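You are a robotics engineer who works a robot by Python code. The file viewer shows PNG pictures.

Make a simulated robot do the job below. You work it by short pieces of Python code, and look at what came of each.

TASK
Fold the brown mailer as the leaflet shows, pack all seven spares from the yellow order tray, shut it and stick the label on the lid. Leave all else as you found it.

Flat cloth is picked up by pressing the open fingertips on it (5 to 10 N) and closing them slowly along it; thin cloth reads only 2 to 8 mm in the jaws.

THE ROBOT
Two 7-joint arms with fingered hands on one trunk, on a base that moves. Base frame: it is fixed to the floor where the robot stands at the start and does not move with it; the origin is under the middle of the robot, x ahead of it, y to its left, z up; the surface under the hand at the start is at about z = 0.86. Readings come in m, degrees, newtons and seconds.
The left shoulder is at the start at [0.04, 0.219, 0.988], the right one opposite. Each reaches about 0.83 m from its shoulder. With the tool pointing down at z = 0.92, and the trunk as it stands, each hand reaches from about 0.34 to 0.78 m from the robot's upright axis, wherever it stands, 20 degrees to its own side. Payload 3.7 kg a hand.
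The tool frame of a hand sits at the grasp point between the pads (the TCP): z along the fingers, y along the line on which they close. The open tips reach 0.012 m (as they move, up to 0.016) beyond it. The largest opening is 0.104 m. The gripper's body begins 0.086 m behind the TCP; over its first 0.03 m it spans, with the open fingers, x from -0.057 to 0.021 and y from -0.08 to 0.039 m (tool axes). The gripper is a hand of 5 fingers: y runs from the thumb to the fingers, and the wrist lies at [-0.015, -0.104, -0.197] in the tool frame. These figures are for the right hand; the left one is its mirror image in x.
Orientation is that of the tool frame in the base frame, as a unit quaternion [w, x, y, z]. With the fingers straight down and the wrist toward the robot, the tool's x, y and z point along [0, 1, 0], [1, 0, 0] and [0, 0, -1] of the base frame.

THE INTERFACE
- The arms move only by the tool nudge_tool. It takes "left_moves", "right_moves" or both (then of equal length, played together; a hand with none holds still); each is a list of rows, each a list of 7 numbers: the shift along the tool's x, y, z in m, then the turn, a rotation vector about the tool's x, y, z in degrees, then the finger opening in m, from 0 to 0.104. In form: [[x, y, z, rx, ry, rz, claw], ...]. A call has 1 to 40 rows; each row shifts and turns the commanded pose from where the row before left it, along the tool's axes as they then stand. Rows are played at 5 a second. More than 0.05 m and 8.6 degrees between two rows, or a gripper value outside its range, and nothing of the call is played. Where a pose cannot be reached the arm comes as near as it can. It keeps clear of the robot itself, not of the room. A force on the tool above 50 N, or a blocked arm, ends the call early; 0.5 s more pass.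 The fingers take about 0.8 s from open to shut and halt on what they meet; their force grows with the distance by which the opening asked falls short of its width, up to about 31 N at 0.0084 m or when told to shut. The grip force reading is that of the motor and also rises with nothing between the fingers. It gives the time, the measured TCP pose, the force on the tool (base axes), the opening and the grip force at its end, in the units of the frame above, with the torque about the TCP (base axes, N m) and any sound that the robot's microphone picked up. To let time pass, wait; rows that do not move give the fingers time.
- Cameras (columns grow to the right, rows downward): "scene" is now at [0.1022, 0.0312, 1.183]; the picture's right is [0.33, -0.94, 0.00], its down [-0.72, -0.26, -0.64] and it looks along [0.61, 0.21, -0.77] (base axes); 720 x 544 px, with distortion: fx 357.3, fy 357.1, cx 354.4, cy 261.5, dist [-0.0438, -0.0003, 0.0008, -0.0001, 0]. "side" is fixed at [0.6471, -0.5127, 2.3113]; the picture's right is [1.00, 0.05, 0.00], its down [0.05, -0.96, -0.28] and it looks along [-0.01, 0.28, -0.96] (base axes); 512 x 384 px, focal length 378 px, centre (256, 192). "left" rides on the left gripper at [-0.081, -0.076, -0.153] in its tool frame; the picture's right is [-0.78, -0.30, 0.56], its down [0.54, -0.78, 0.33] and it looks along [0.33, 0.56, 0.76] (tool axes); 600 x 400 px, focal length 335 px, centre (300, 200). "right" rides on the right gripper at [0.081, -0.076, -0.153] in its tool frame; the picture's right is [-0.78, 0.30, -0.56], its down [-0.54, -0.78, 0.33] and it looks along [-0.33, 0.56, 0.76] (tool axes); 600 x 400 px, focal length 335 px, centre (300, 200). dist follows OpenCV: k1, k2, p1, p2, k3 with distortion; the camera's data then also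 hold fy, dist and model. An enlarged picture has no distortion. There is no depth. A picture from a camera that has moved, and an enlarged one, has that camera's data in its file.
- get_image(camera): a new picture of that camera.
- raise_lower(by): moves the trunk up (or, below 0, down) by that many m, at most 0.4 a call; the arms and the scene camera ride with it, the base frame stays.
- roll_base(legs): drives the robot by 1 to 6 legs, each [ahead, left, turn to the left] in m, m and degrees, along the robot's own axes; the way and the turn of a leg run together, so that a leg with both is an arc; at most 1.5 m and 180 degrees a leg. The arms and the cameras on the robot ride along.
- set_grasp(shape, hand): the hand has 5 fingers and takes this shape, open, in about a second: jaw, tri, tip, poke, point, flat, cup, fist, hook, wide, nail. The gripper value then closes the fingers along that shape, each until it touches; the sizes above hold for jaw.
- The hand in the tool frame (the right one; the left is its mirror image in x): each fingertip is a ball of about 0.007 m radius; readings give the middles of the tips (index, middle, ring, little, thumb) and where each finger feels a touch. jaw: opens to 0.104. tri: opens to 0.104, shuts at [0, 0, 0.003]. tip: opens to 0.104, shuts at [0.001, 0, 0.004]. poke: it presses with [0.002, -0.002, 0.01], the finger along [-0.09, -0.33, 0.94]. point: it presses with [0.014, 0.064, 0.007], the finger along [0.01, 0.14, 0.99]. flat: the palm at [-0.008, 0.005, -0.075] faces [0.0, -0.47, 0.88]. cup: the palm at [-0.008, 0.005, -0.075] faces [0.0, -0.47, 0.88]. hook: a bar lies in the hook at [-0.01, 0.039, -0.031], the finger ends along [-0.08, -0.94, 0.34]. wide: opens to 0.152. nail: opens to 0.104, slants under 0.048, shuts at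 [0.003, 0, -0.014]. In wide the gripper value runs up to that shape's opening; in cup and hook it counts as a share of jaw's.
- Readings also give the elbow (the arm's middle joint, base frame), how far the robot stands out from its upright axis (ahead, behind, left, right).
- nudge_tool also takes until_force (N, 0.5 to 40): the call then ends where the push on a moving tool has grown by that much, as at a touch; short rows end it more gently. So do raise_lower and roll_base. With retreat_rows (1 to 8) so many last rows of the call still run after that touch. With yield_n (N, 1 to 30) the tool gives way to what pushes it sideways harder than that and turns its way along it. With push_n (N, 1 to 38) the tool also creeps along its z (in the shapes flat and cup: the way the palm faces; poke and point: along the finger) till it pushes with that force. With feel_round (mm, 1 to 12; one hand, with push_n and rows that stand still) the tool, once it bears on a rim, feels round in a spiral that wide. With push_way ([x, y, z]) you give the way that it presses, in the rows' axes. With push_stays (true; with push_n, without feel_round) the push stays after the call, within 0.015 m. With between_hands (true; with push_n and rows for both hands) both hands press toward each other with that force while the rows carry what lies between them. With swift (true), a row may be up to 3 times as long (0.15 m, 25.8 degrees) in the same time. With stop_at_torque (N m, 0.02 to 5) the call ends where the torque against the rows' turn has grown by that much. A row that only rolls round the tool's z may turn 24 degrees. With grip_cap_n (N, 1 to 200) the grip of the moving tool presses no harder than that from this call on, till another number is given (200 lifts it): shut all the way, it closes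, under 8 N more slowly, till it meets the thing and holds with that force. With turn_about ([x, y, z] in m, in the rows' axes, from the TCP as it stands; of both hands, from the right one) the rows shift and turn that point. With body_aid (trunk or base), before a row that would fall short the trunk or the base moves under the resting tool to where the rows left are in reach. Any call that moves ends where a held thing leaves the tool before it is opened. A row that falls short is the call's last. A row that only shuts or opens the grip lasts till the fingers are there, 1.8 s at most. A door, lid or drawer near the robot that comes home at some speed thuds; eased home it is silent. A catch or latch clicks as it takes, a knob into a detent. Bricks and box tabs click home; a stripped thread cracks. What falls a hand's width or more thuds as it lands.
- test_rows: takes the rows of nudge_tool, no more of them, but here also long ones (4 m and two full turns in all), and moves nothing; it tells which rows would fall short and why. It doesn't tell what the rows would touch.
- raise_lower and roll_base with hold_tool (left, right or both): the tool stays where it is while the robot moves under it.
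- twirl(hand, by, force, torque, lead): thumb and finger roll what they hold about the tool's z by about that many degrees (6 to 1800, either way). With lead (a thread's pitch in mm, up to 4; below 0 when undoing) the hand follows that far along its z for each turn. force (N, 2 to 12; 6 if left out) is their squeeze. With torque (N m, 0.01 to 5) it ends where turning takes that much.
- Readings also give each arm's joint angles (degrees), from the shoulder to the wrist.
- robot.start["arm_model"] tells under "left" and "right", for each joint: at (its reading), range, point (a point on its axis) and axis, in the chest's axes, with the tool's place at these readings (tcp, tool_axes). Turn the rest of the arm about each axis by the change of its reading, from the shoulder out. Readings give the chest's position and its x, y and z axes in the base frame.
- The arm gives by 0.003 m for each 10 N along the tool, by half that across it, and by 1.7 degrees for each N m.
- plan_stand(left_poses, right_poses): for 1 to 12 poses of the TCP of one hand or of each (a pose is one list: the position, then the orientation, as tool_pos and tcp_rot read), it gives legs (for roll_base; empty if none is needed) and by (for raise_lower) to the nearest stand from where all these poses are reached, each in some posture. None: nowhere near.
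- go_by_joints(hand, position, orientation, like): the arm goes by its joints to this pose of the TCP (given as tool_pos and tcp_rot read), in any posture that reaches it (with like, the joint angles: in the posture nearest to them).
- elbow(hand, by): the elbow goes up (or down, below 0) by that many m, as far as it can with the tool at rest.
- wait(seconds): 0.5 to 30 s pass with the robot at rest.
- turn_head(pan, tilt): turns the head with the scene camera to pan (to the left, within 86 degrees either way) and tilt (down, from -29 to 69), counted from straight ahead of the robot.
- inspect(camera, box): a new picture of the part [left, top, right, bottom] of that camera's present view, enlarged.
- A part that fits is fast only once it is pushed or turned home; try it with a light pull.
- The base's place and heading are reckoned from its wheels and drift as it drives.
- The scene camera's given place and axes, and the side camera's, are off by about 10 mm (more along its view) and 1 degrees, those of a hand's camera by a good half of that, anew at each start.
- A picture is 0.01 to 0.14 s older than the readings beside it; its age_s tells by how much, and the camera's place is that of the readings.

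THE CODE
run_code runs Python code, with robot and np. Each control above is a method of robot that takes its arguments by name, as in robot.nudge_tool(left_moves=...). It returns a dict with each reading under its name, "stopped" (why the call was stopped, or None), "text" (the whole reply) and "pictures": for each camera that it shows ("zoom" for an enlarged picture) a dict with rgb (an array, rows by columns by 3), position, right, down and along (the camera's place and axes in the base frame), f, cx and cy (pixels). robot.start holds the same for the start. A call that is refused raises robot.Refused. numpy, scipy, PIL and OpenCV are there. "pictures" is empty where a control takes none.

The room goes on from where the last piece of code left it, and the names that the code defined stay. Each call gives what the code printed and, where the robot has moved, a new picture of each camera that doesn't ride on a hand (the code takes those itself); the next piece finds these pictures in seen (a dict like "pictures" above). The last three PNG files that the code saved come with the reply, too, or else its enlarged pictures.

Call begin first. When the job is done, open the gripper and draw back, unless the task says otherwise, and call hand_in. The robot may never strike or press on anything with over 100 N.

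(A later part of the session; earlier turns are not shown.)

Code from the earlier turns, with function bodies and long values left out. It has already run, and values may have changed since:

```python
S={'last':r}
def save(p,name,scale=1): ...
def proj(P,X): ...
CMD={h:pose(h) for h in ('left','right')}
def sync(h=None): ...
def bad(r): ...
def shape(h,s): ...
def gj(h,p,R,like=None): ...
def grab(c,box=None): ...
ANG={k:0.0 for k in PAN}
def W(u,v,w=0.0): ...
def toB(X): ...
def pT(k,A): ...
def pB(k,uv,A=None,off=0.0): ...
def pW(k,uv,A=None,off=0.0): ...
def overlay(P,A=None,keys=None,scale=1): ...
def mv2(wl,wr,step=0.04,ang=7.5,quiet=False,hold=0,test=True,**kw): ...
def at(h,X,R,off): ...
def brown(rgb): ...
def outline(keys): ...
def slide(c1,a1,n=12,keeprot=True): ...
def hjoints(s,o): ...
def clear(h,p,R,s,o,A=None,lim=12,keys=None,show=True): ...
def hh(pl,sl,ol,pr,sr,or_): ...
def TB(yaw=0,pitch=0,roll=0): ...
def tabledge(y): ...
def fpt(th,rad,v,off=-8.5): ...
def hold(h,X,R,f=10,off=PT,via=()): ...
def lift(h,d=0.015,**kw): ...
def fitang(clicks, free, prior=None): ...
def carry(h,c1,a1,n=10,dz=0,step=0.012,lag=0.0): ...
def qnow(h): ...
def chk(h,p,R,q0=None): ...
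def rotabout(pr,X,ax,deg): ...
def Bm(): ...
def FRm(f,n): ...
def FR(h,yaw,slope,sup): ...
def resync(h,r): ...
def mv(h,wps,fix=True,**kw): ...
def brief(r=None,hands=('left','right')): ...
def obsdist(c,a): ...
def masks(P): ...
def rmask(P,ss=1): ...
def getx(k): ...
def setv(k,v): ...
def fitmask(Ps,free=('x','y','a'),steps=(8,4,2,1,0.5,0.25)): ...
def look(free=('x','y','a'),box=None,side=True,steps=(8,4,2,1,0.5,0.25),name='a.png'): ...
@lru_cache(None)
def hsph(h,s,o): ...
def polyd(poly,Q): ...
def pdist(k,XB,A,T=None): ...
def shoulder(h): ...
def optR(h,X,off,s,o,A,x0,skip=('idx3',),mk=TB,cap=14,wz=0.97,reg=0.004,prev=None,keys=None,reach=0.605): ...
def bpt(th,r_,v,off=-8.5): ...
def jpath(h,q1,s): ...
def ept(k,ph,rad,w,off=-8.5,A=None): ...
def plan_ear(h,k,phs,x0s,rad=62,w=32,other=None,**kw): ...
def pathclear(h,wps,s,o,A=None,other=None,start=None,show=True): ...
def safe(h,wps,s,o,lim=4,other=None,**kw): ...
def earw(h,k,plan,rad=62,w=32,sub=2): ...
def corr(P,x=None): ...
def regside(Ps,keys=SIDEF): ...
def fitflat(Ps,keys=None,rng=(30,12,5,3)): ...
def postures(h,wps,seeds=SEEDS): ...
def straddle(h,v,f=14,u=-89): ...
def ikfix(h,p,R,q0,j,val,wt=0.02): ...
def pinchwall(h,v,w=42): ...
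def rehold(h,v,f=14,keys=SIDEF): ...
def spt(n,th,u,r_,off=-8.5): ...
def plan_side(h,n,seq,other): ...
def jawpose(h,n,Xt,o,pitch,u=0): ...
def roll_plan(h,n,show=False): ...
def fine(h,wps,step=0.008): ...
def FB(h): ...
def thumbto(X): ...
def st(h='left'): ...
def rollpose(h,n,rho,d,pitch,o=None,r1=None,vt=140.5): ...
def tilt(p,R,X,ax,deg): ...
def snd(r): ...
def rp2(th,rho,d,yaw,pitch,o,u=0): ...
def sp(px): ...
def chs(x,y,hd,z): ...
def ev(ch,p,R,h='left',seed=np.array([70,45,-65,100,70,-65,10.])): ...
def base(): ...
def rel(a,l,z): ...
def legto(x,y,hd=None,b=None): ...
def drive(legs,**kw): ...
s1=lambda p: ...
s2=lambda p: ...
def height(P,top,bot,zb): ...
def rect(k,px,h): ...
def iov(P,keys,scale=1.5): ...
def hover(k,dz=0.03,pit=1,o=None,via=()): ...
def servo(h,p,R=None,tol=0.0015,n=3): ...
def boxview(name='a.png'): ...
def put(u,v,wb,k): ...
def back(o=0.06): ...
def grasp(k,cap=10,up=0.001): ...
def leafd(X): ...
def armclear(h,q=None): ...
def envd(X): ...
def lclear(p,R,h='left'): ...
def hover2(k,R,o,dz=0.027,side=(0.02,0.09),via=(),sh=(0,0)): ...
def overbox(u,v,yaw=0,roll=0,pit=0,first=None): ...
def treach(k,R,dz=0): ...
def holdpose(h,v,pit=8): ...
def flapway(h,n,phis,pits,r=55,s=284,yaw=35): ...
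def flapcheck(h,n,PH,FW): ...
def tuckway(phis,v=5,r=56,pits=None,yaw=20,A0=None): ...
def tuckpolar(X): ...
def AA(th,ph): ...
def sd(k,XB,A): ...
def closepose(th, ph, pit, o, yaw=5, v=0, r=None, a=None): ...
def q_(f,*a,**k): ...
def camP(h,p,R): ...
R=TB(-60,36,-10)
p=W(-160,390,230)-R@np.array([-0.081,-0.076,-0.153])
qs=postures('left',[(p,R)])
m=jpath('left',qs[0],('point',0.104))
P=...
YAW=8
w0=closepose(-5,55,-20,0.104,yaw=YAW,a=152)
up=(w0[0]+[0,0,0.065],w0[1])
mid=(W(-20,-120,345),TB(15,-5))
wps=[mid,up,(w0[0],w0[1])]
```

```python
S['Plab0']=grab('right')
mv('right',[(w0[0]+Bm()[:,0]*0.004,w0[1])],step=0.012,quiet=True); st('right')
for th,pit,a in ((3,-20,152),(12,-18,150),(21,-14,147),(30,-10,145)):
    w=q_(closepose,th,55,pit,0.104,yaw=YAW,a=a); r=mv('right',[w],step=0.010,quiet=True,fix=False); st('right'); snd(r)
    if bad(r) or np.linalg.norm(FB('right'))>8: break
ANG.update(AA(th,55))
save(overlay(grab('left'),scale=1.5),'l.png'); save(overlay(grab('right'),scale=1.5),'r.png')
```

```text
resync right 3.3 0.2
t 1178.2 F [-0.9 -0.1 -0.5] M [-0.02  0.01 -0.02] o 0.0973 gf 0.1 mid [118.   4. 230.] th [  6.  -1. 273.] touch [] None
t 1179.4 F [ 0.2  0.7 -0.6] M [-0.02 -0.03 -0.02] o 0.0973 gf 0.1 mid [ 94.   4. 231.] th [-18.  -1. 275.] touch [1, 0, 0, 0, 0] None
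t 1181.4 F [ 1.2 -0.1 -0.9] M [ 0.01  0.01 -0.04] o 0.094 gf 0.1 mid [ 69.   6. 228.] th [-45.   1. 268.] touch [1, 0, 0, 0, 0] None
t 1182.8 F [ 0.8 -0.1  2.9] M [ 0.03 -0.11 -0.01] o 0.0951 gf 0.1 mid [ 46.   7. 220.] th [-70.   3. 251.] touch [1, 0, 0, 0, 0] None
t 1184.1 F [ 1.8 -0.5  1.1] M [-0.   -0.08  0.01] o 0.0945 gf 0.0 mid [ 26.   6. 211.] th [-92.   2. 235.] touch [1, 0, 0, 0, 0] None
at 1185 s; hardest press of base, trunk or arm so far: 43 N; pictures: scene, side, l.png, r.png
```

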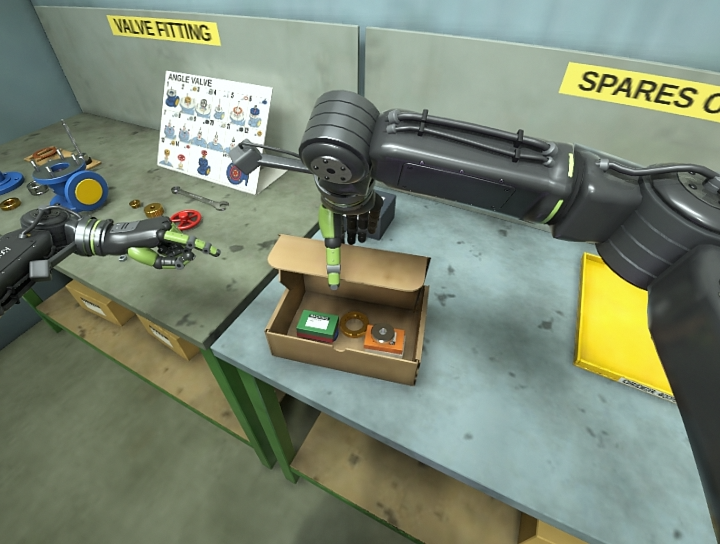

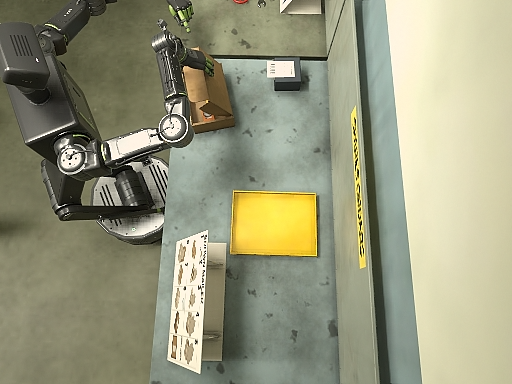

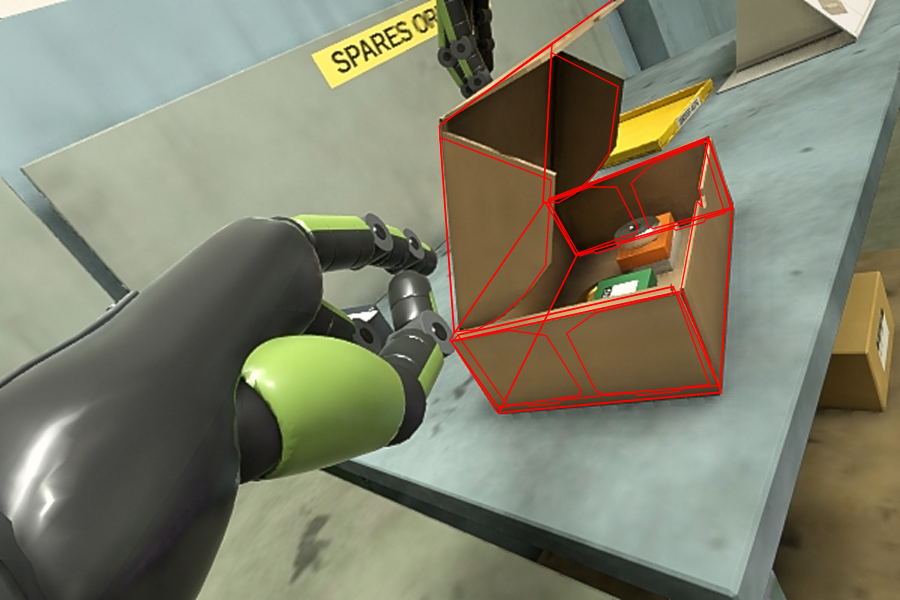

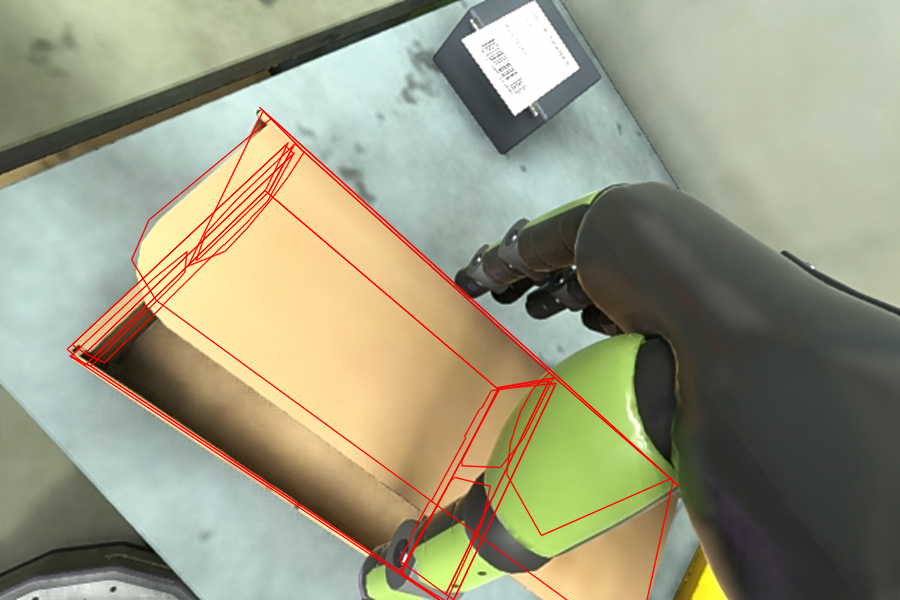

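```python
print((np.array(S['last']['right_fingertips'])*1000).round(0).tolist())
for th,pit,a in ((39,-6,143),(48,-3,140)):
    w=q_(closepose,th,55,pit,0.104,yaw=YAW,a=a); r=mv('right',[w],step=0.010,quiet=True,fix=False); st('right'); snd(r)
    if bad(r) or np.linalg.norm(FB('right'))>8: break
ANG.update(AA(th,55))
print((np.array(S['last']['right_fingertips'])*1000).round(0).tolist())
save(overlay(grab('left'),scale=1.5),'l.png'); save(overlay(grab('right'),scale=1.5),'r.png'); save(grab('scene',[240,190,460,400]),'s.png')
```

```text
[[6.0, 52.0, 4.0], [-11.0, 59.0, 4.0], [-27.0, 60.0, 1.0], [-42.0, 56.0, -18.0], [1.0, -60.0, 1.0]]
t 1187.9 F [0.9 0.4 1.2] M [-0.01 -0.09 -0.02] o 0.0943 gf 0.1 mid [  7.   6. 195.] th [-112.    2.  211.] touch [1, 0, 0, 0, 0] None
t 1189.1 F [0.2 0.4 2.4] M [ 0.03 -0.1   0.  ] o 0.0944 gf 0.1 mid [ -8.   6. 180.] th [-128.    2.  189.] touch [1, 0, 0, 0, 0] None
[[4.0, 50.0, 5.0], [-11.0, 59.0, 4.0], [-27.0, 60.0, 1.0], [-42.0, 56.0, -18.0], [1.0, -60.0, 1.0]]
at 1190 s; hardest press of base, trunk or arm so far: 43 N; pictures: scene, side, l.png, r.png, s.png
```

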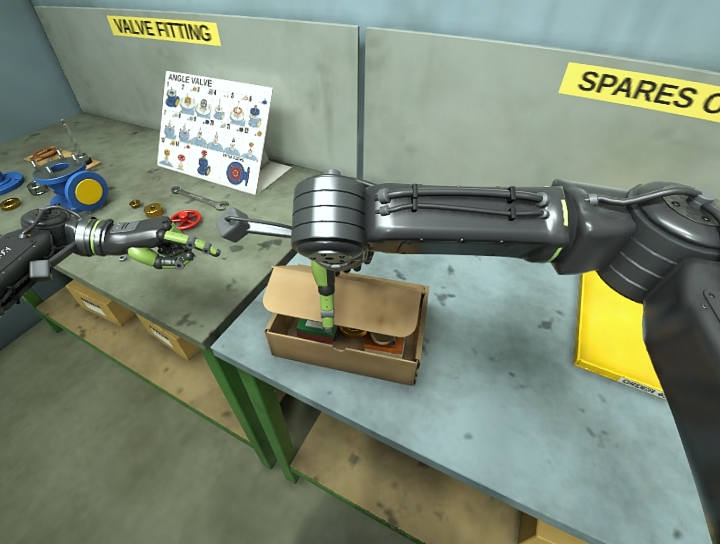

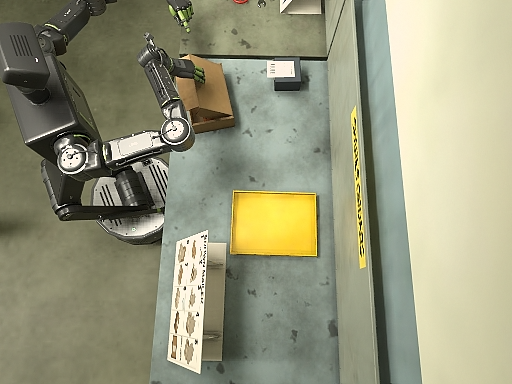

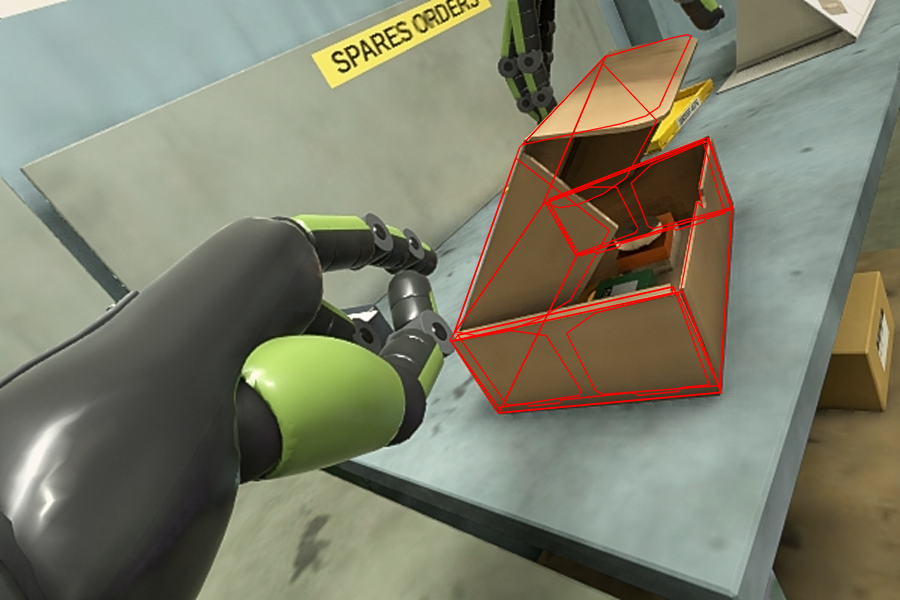

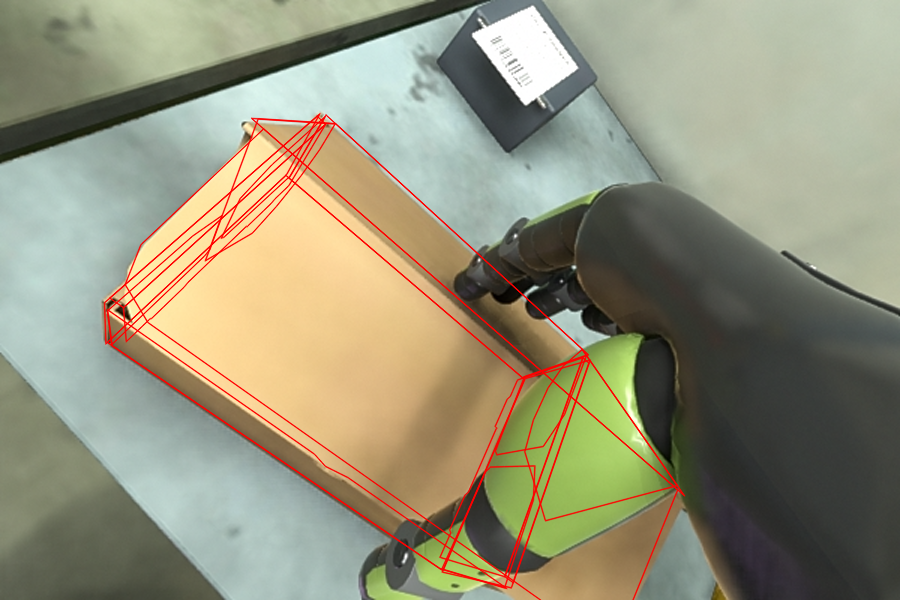

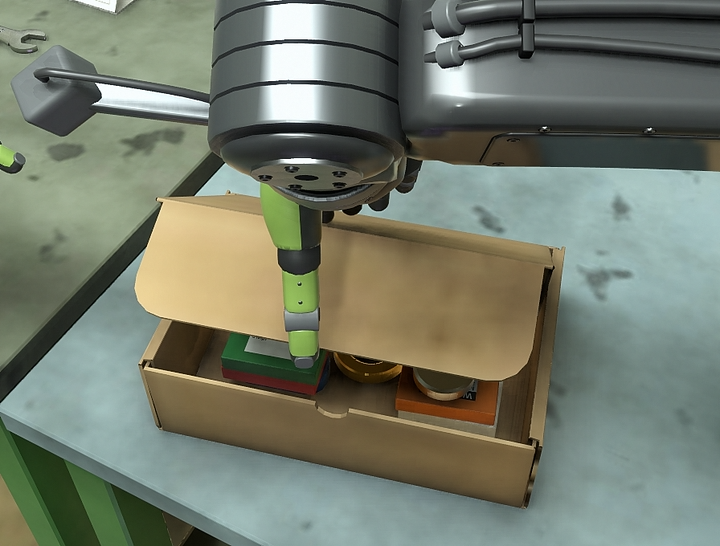

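```python
O=0.072
wa=closepose(50,46,-8,O,yaw=YAW)
L=[closepose(th,ph,pit,O,yaw=YAW) for th,ph,pit in ((50,56,-7),(50,68,-3),(51,80,0),(52,90,3),(53,99,5),(54,107,6))]
print(toB(CMD['right'][0]).round(0))
r=mv('right',[wa],step=0.005,quiet=True,fix=False,hold=2); st('right'); snd(r)
print((np.array(S['last']['right_fingertips'])*1000).round(0).tolist())
for w in L[:3]:
    r=mv('right',[w],step=0.005,ang=3,quiet=True,fix=False); st('right'); snd(r)
    if bad(r) or np.linalg.norm(FB('right'))>9: break
ANG.update(AA(51,80))
save(overlay(grab('left'),scale=1.5),'l.png'); save(overlay(grab('right'),scale=1.5),'r.png')
```

```text
th 50 ph 46 pit -8 o 0.072 | TCP [-53.   6. 184.] a 137 r 58 thgap 0 other 8.8 lid idx2 front 102 tucktip [-111.  177.]
th 50 ph 56 pit -7 o 0.072 | TCP [-45.   6. 176.] a 127 r 50 thgap 0 other 8.6 lid idx2 front 93 tucktip [-108.  164.]
th 50 ph 68 pit -3 o 0.072 | TCP [-42.   6. 170.] a 121 r 48 thgap 0 other 8.0 lid idx2 front 84 tucktip [-103.  150.]
th 51 ph 80 pit 0 o 0.072 | TCP [-37.   6. 161.] a 114 r 46 thgap 0 other 7.7 lid idx2 front 73 tucktip [-95. 134.]
th 52 ph 90 pit 3 o 0.072 | TCP [-34.   6. 154.] a 108 r 46 thgap 0 other 7.4 lid idx2 front 64 tucktip [-87. 123.]
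th 53 ph 99 pit 5 o 0.072 | TCP [-30.   6. 147.] a 101 r 47 thgap 0 other 7.2 lid idx2 front 57 tucktip [-78. 113.]
th 54 ph 107 pit 6 o 0.072 | TCP [-26.   6. 141.] a 95 r 47 thgap 0 other 6.1 tuck th2 front 52 tucktip [-69. 106.]
[-68.   8. 186.]
t 1193.9 F [ 1.8 -0.1  0.3] M [-0.02 -0.06  0.01] o 0.0712 gf 0.0 mid [ -6.   2. 175.] th [-90.   3. 187.] touch [1, 0, 0, 0, 0] None
[[7.0, 45.0, 4.0], [-12.0, 45.0, 4.0], [-28.0, 44.0, -0.0], [-43.0, 45.0, -13.0], [1.0, -38.0, 3.0]]
t 1195.0 F [0.3 0.1 1.4] M [-0.01 -0.06 -0.01] o 0.0738 gf 0.1 mid [ -2.   1. 169.] th [-91.  -0. 181.] touch [1, 0, 0, 0, 1] None
t 1195.9 F [-2.2 -0.5  1.4] M [-0.06  0.07 -0.03] o 0.073 gf 0.1 mid [  2.   1. 165.] th [-88.  -0. 171.] touch [0, 0, 0, 0, 1] None
t 1196.8 F [-2.3 -1.2  2.7] M [-0.03  0.13  0.03] o 0.0731 gf 0.1 mid [  8.  -0. 157.] th [-81.  -0. 159.] touch [0, 0, 0, 0, 1] None
at 1197 s; hardest press of base, trunk or arm so far: 43 N; pictures: scene, side, l.png, r.png
```

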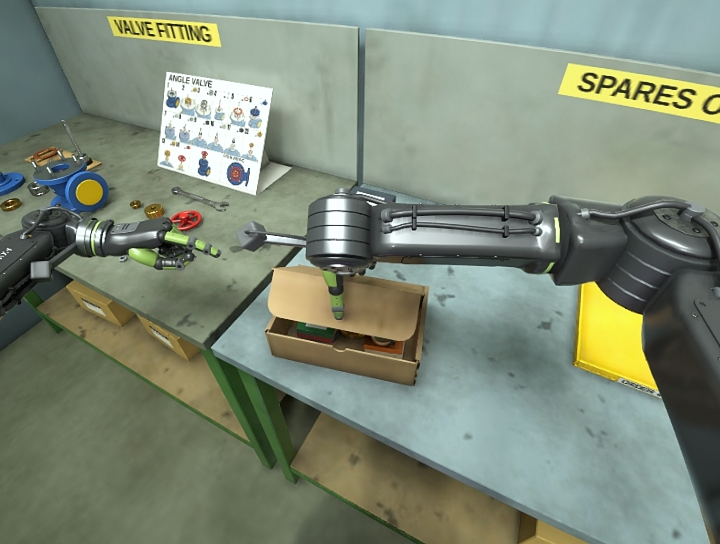

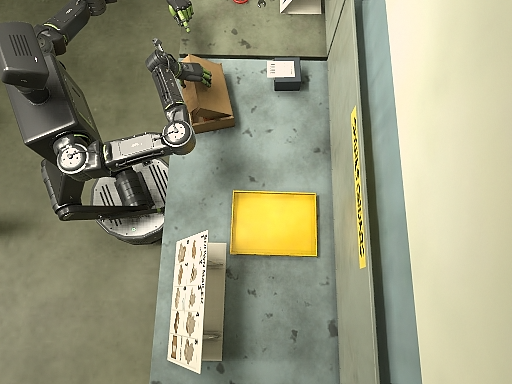

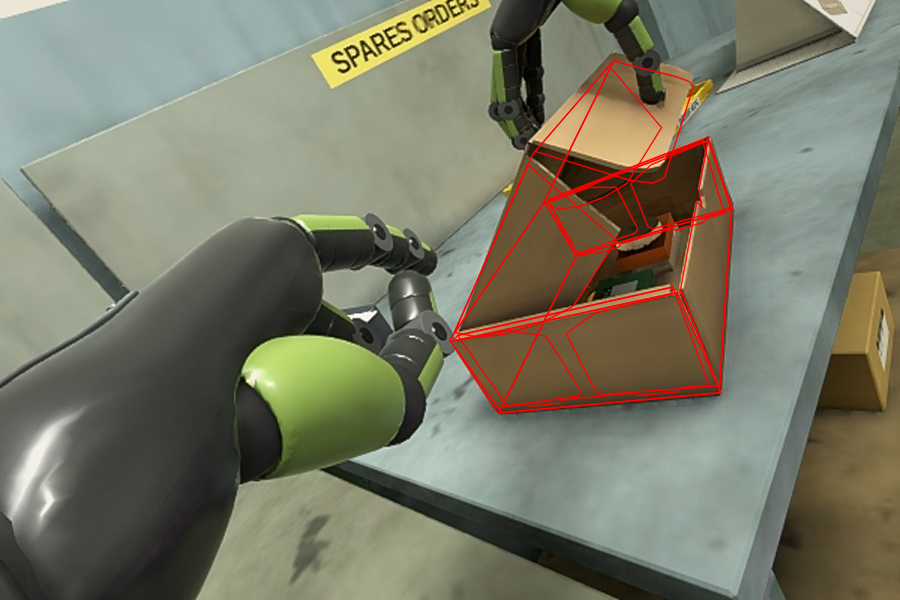

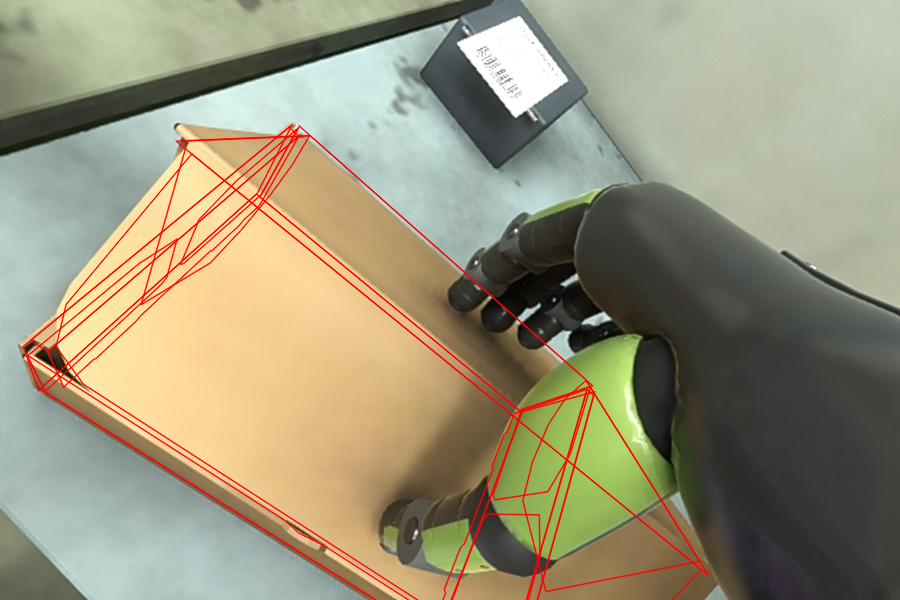

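```python
for w in L[3:]:
    r=mv('right',[w],step=0.004,ang=3,quiet=True,fix=False); st('right'); snd(r)
    if bad(r) or np.linalg.norm(FB('right'))>9: break
print((np.array(S['last']['right_fingertips'])*1000).round(0).tolist())
ANG.update(AA(54,100))
Pl=grab('left',[280,10,520,290]); save(overlay(Pl),'l.png'); save(overlay(grab('right'),scale=1.5),'r.png')
```

```text
t 1197.9 F [-3.8 -0.7  2.5] M [-0.02  0.12 -0.03] o 0.0721 gf 0.1 mid [ 10.   1. 152.] th [-78.   1. 148.] touch [0, 0, 0, 0, 1] None
t 1198.8 F [-3.6 -1.5  2.3] M [-0.05  0.14  0.04] o 0.074 gf 0.1 mid [ 14.   1. 149.] th [-74.   0. 143.] touch [0, 0, 0, 0, 1] None
t 1199.6 F [-4.6 -0.6  3.6] M [-0.04  0.11  0.01] o 0.0724 gf 0.1 mid [ 16.   1. 142.] th [-71.   1. 134.] touch [0, 0, 0, 0, 1] None
[[7.0, 43.0, 5.0], [-12.0, 43.0, 4.0], [-28.0, 44.0, -0.0], [-43.0, 45.0, -13.0], [-0.0, -44.0, 3.0]]
at 1200 s; hardest press of base, trunk or arm so far: 43 N; pictures: scene, side, l.png, r.png
```

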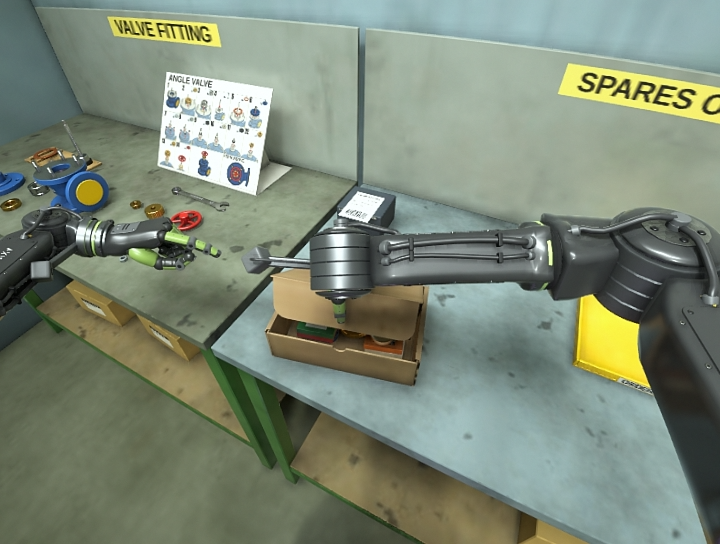

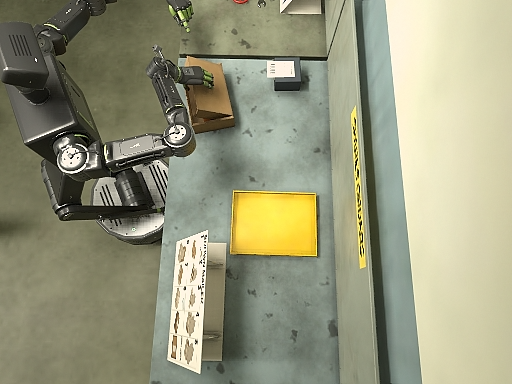

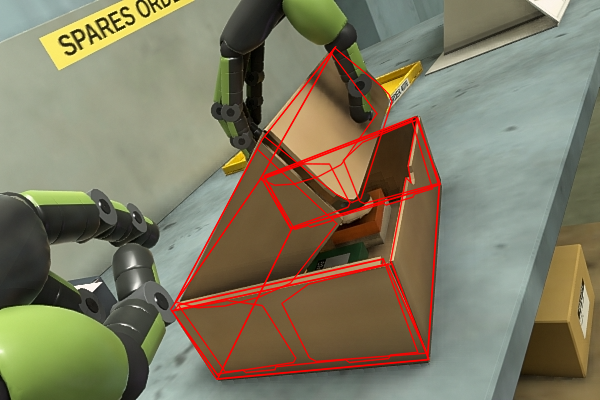

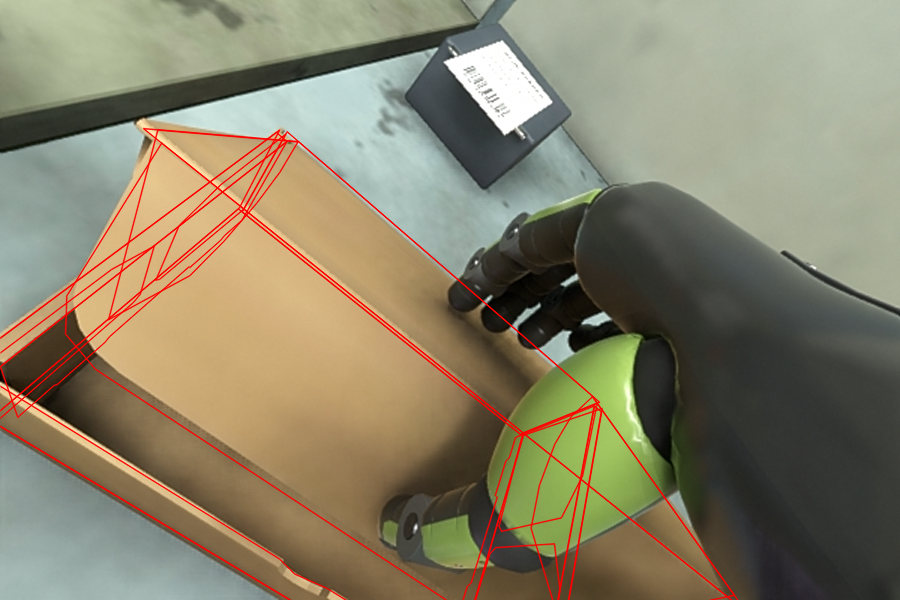

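```python
for th,ph,pit in ((57,109,9),(60,110,12),(63,110,14)):
    w=closepose(th,ph,pit,O,yaw=YAW); r=mv('right',[w],step=0.004,ang=3,quiet=True,fix=False); st('right'); snd(r)
    if bad(r) or np.linalg.norm(FB('right'))>9: break
ANG.update(AA(63,104))
Pl=grab('left',[330,60,510,240]); save(Pl,'l0.png'); save(overlay(Pl),'l.png'); save(grab('right'),'r.png',1.5)
```

```text
th 57 ph 109 pit 9 o 0.072 | TCP [-28.   6. 134.] a 93 r 47 thgap 0 other 5.5 tuck th2 front 42 tucktip [-68.  97.]
t 1200.4 F [-2.6 -1.4  2.5] M [-0.06  0.15  0.03] o 0.0721 gf 0.1 mid [ 16.   1. 139.] th [-71.   1. 126.] touch [0, 0, 0, 0, 1] None
th 60 ph 110 pit 12 o 0.072 | TCP [-30.   6. 127.] a 92 r 48 thgap 0 other 5.2 tuck th2 front 34 tucktip [-67.  89.]
t 1201.3 F [-3.5 -1.1  1.4] M [ 0.    0.16 -0.03] o 0.0709 gf 0.1 mid [ 13.   0. 132.] th [-73.  -0. 115.] touch [0, 0, 0, 0, 1] None
th 63 ph 110 pit 14 o 0.072 | TCP [-32.   6. 121.] a 91 r 46 thgap 0 other 4.9 tuck th2 front 27 tucktip [-68.  81.]
t 1202.1 F [-3.3  0.4  1.4] M [-0.    0.1  -0.05] o 0.074 gf 0.0 mid [ 11.   2. 128.] th [-74.   2. 108.] touch [0, 0, 0, 0, 1] None
at 1202 s; hardest press of base, trunk or arm so far: 43 N; pictures: scene, side, l0.png, l.png, r.png
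```

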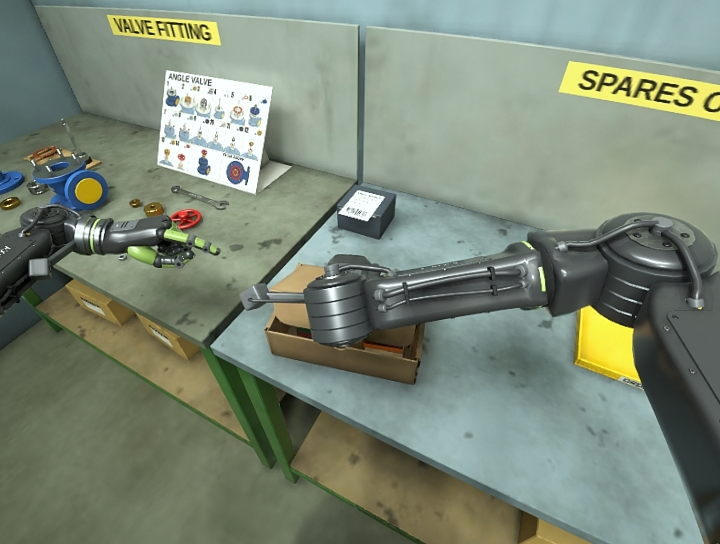

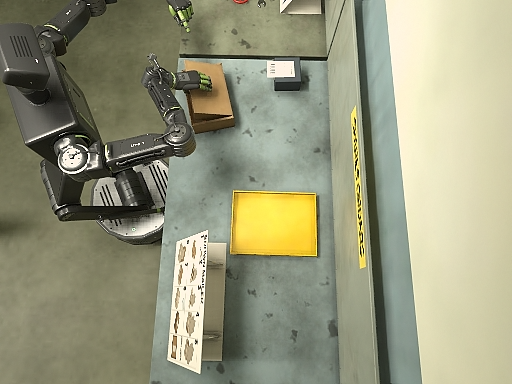

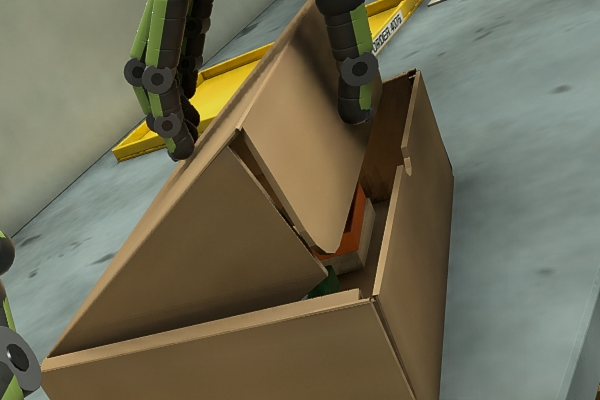

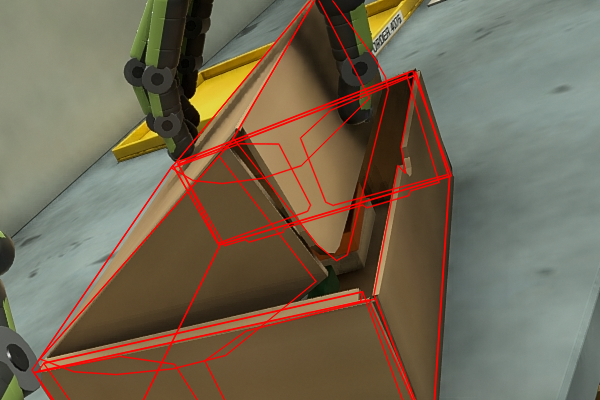

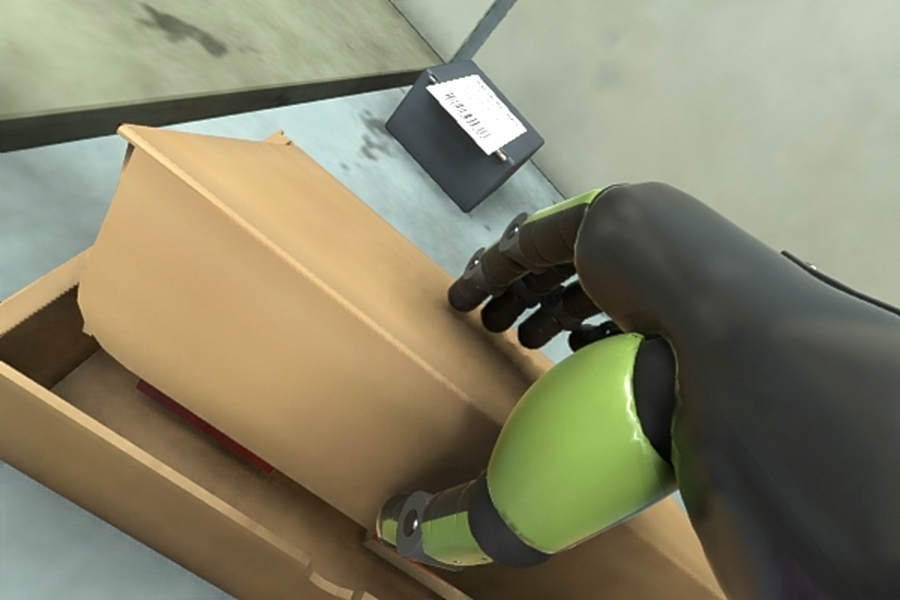

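```python
for th,ph,pit in ((66,109,14),(69,108,15),(72,108,15)):
    w=closepose(th,ph,pit,O,yaw=YAW); r=mv('right',[w],step=0.004,ang=3,quiet=True,fix=False); st('right'); snd(r)
    if bad(r) or np.linalg.norm(FB('right'))>9: break
ANG.update(AA(72,102))
Pl=grab('left',[330,60,510,240]); save(Pl,'l0.png'); save(overlay(Pl),'l.png'); save(grab('right'),'r.png',1.5)
```

```text
th 66 ph 109 pit 14 o 0.072 | TCP [-34.   6. 116.] a 90 r 43 thgap 0 other 4.3 tuck th2 front 22 tucktip [-69.  73.]
t 1203.0 F [-4.  -0.7  2.4] M [-0.    0.07  0.02] o 0.0722 gf 0.0 mid [  9.   2. 125.] th [-76.   2. 105.] touch [0, 0, 0, 0, 1] None
th 69 ph 108 pit 15 o 0.072 | TCP [-36.   6. 111.] a 90 r 40 thgap 0 other 4.0 tuck th2 front 17 tucktip [-70.  64.]
t 1203.9 F [-2.2 -1.1  2. ] M [-0.01  0.03  0.04] o 0.0695 gf 0.1 mid [  8.   2. 120.] th [-77.   1.  99.] touch [1, 1, 0, 0, 1] None
th 72 ph 108 pit 15 o 0.072 | TCP [-36.   6. 106.] a 89 r 36 thgap 0 other 3.1 tuck th2 front 13 tucktip [-69.  56.]
t 1204.8 F [-1.7  0.3  3.9] M [ 0.03 -0.11 -0.01] o 0.0741 gf 4.8 mid [  7.   3. 117.] th [-80.   1.  94.] touch [1, 1, 0, 0, 1] None
at 1205 s; hardest press of base, trunk or arm so far: 43 N; pictures: scene, side, l0.png, l.png, r.png
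```

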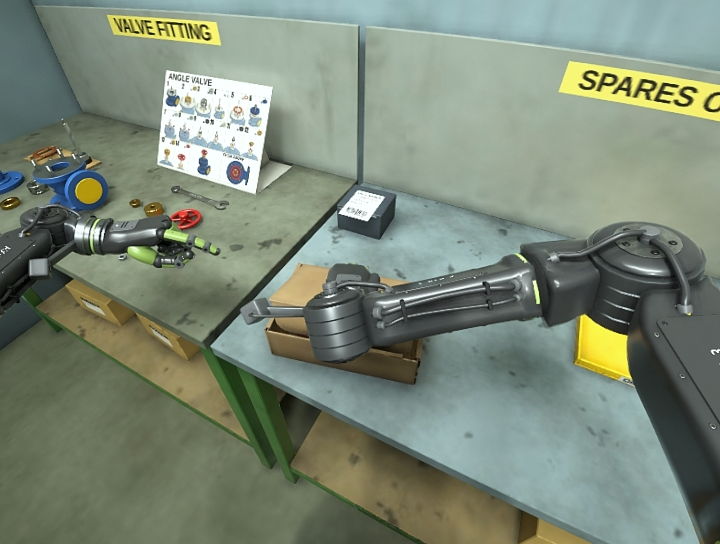

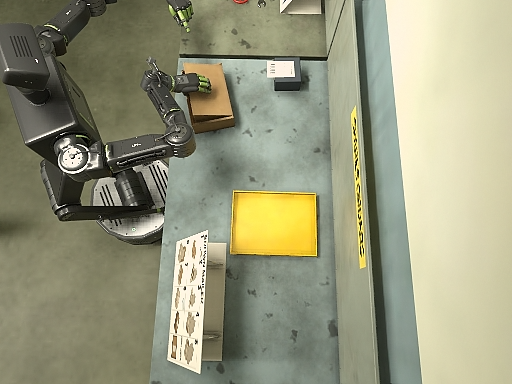

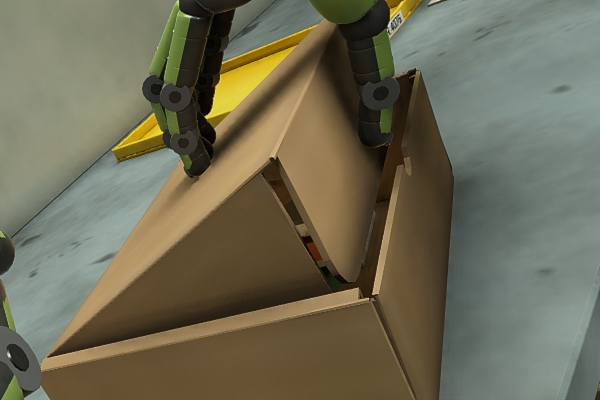

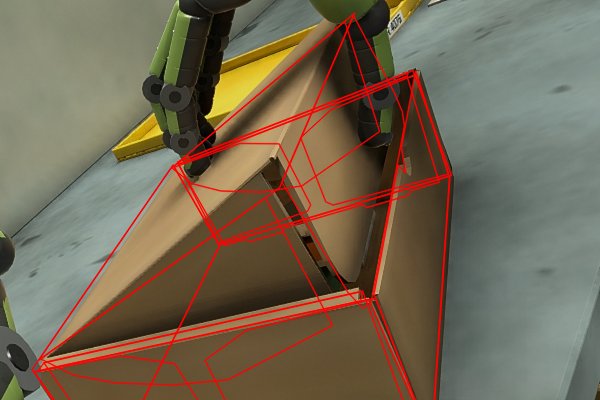

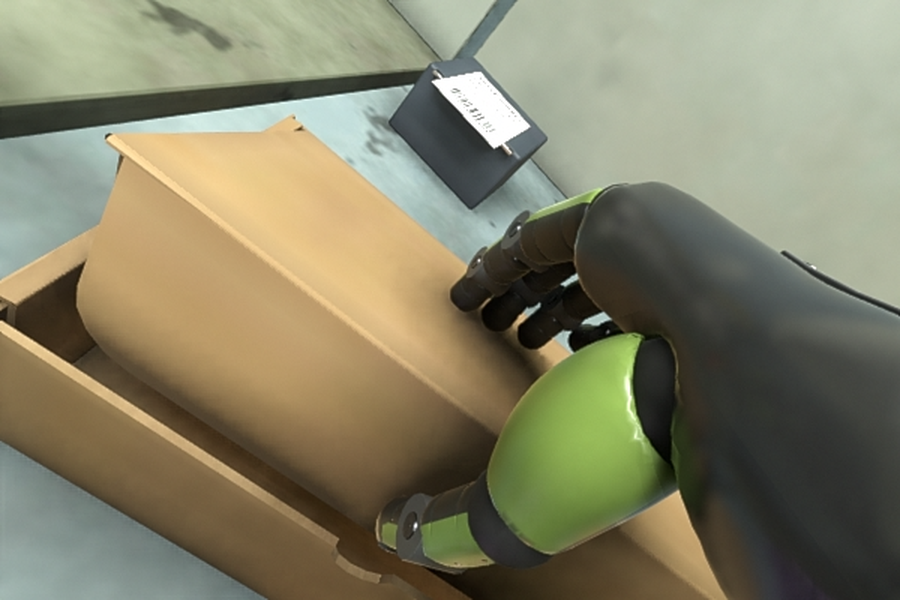

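```python
U,V=Bm()[:,0],Bm()[:,1]; Z=np.array([0,0,1.])
def stepR(deg,du,dw,piv=4,**kw):
    X=CMD['right'][0]+CMD['right'][1]@np.array(S['last']['right_fingertips'][piv])
    p,R=rotabout(CMD['right'],X,V,deg); r=mv('right',[(p+U*du/1000+Z*dw/1000,R)],step=0.003,ang=2,quiet=True,fix=False,**kw); st('right'); snd(r); return r
stepR(3,-2,0); stepR(3,-3,0)
Pl=grab('left',[330,60,510,240]); save(Pl,'l0.png'); save(grab('right'),'r.png',1.5)
```

```text
t 1205.7 F [-2.9  1.5  3.4] M [ 0.05 -0.17 -0.05] o 0.0745 gf 2.3 mid [  7.   1. 115.] th [-81.  -0.  94.] touch [1, 1, 0, 0, 1] None
t 1206.7 F [-1.6 -0.1  3.1] M [ 0.05 -0.24 -0.02] o 0.0759 gf 5.2 mid [  6.   3. 108.] th [-85.   1.  93.] touch [1, 1, 0, 0, 1] None
at 1207 s; hardest press of base, trunk or arm so far: 43 N; pictures: scene, side, l0.png, r.png
```

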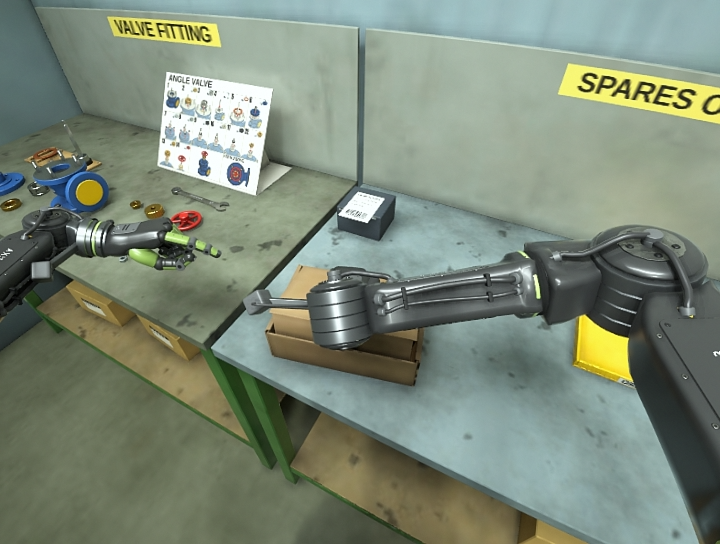

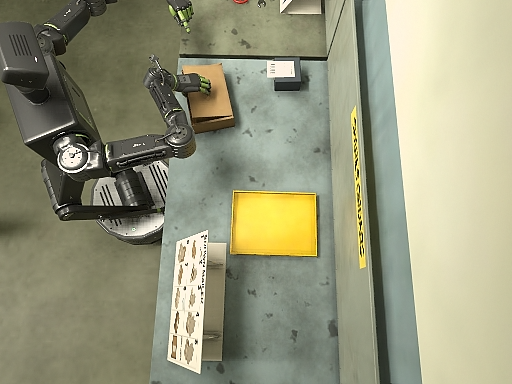

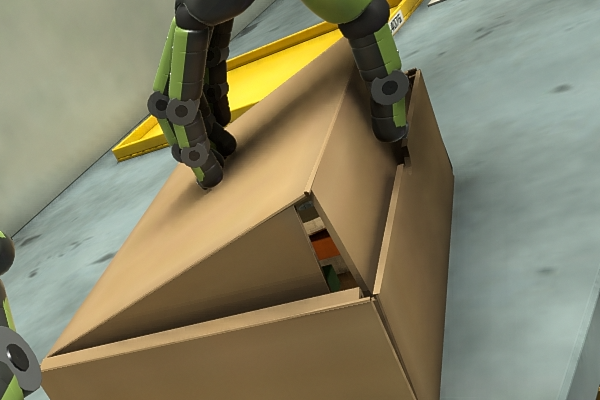

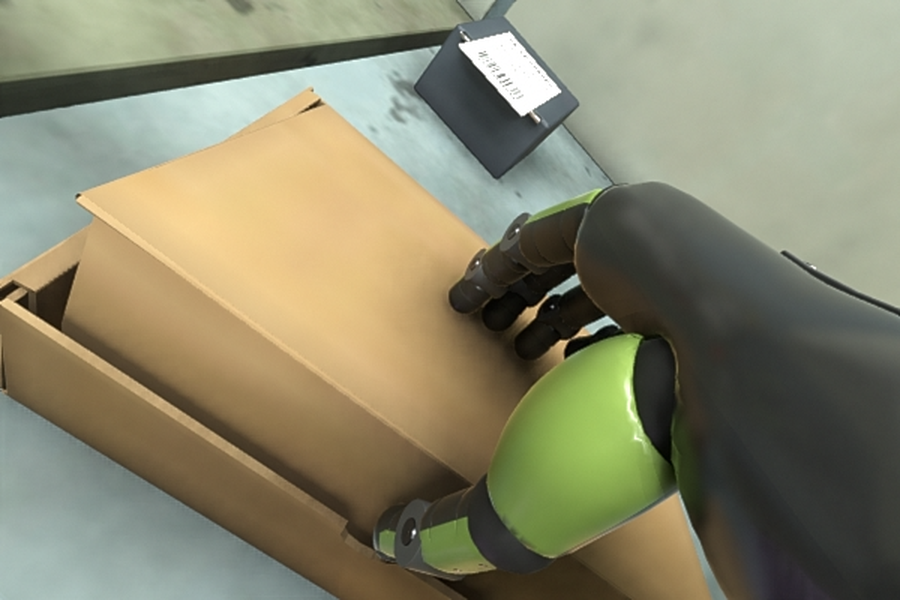

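```python
r=stepR(0,-8,1.5); r=stepR(3,-10,6); r=stepR(3,-12,5,piv=1)
Pl=grab('left',[330,60,510,240]); save(Pl,'l0.png'); save(grab('right'),'r.png',1.5)
```

```text
t 1207.8 F [ 1.2 -0.6  3.2] M [ 0.02 -0.19 -0.03] o 0.0727 gf 5.8 mid [ -1.   1. 108.] th [-85.   1.  94.] touch [1, 1, 0, 0, 1] None
t 1209.0 stopped: stopped in row 4 (right hand): the held thing left the tool; the commanded pose is now the measured one
  right [0.3763, 0.2868, 0.9685] y [0.92 0.37 0.13] z [ 0.11  0.07 -0.99] F [-0.3, 0.0, -0.1] open 0.071 gf 0.0 J [86.3, 13.5, -99.4, 107.1, 39.6, -89.6, 103.9] el [0.3972, -0.0406, 1.1988]
  > right_touch: [-, [-0.0061, 0.0444, 0.0122], -, -, -]
   armclear [(243, 235)]
t 1209.0 F [-0.3  0.1 -0.1] M [ 0.   -0.03  0.04] o 0.071 gf 0.0 mid [-11.   1. 107.] th [-98.   1.  97.] touch [0, 1, 0, 0, 0] stopped in row 4 (right hand): the held thing left the tool; the commanded pose is now the measured one
   >> ['stopped in row 4 (right hand): the held thing left the tool; the commanded pose is now the measured one']
t 1210.4 F [ 0.3 -0.2  0. ] M [ 0.02 -0.01 -0.01] o 0.0704 gf 0.0 mid [-22.   1. 112.] th [-110.    2.  107.] touch [] None
at 1210 s; hardest press of base, trunk or arm so far: 43 N; pictures: scene, side, l0.png, r.png
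```

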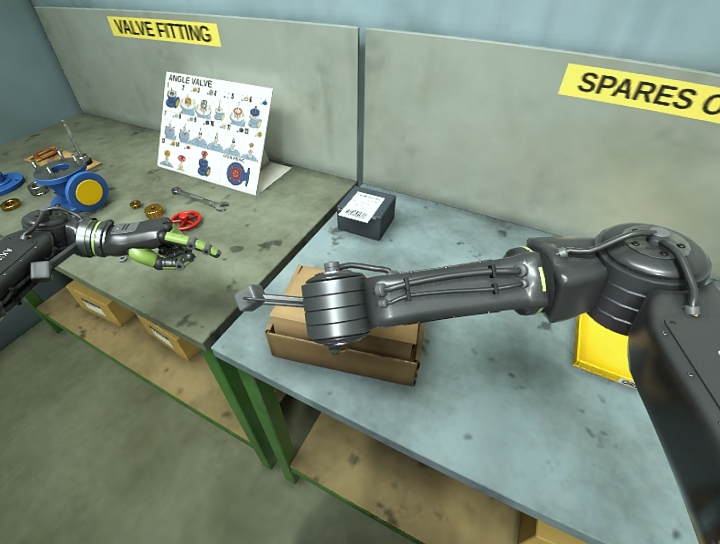

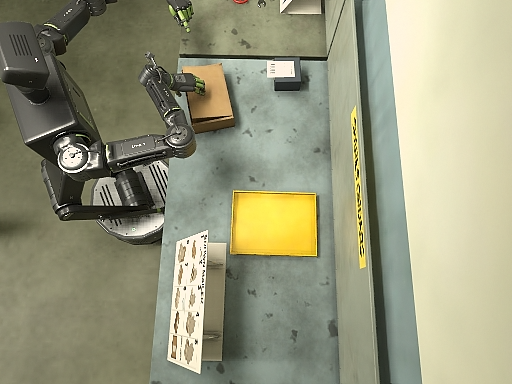

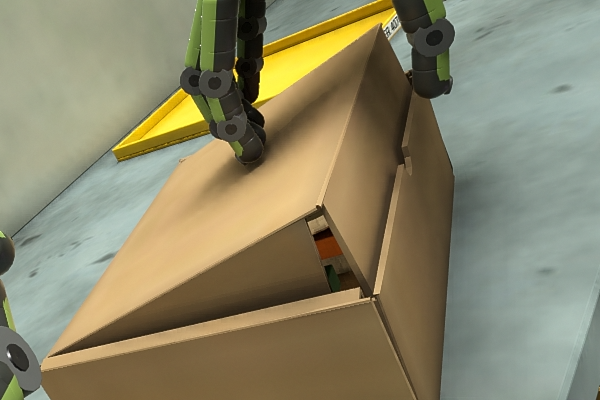

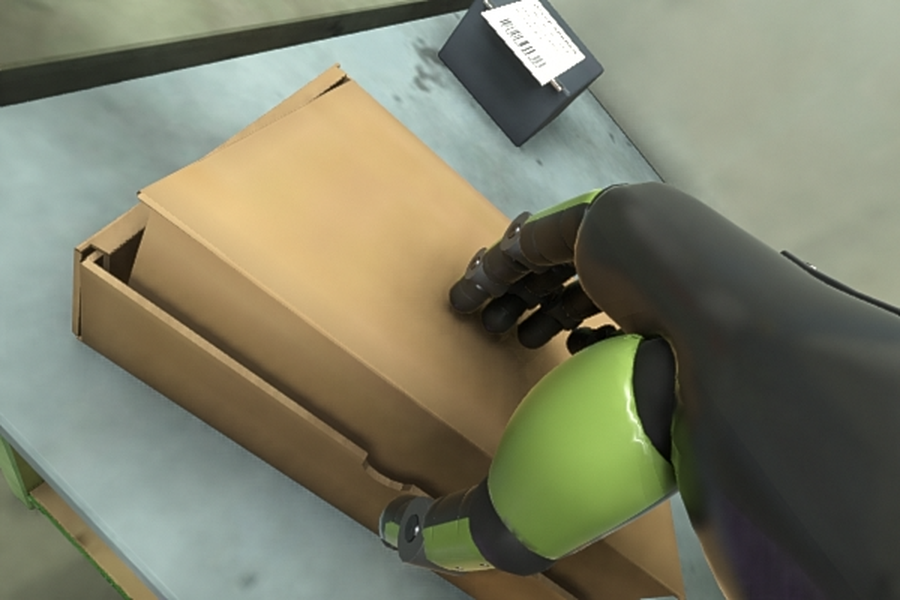

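```python
sync('right'); r=stepR(0,0,12); r=stepR(0,-33,8)
for i in range(8):
    r=stepR(0,-0.6,-5); 
    if bad(r) or FB('right')[2]>7: break
Pl=grab('left',[330,60,510,240]); save(Pl,'l0.png'); save(grab('right'),'r.png',1.5)
```

```text
t 1211.4 F [ 0.7  0.1 -1.1] M [ 0.    0.   -0.02] o 0.0704 gf 0.0 mid [-21.   1. 124.] th [-109.    1.  119.] touch [] None
t 1214.2 F [ 0.2 -0.1 -0.7] M [-0.    0.03  0.03] o 0.0704 gf 0.0 mid [-56.   2. 134.] th [-144.    2.  128.] touch [] None
t 1214.9 F [-0.  -0.1 -0.5] M [-0.01 -0.01  0.03] o 0.0704 gf 0.0 mid [-56.   2. 128.] th [-144.    2.  123.] touch [] None
t 1215.8 F [-0.5  0.9 -0.3] M [-0.03  0.02 -0.01] o 0.0704 gf 0.0 mid [-57.   0. 122.] th [-145.    1.  117.] touch [] None
t 1216.6 F [-0.2 -0.3  1.2] M [ 0.03 -0.06 -0.01] o 0.0704 gf 0.0 mid [-56.   3. 118.] th [-144.    3.  113.] touch [0, 1, 0, 0, 0] None
t 1218.2 F [-0.1  0.2  1.9] M [-0.   -0.05  0.01] o 0.0707 gf 0.1 mid [-59.   2. 113.] th [-147.    3.  107.] touch [0, 1, 0, 0, 0] None
t 1218.8 F [ 0.1 -0.   0.6] M [-0.02 -0.08 -0.01] o 0.0706 gf 0.0 mid [-59.   3. 109.] th [-147.    3.  102.] touch [0, 1, 0, 0, 0] None
t 1219.7 F [ 1.3 -0.   1.3] M [-0.03 -0.04 -0.03] o 0.0707 gf 0.0 mid [-58.  -0. 100.] th [-147.    0.   94.] touch [0, 1, 0, 0, 0] None
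t 1220.4 F [0.5 0.1 0.6] M [-0.01 -0.02  0.02] o 0.0706 gf 0.1 mid [-59.   2.  98.] th [-147.    3.   92.] touch [0, 1, 0, 0, 0] None
t 1221.1 F [ 0.1 -0.8  0.7] M [-0.04 -0.11  0.02] o 0.0706 gf 0.0 mid [-59.   1.  93.] th [-148.    1.   87.] touch [0, 1, 0, 0, 0] None
at 1221 s; hardest press of base, trunk or arm so far: 43 N; pictures: scene, side, l0.png, r.png
```

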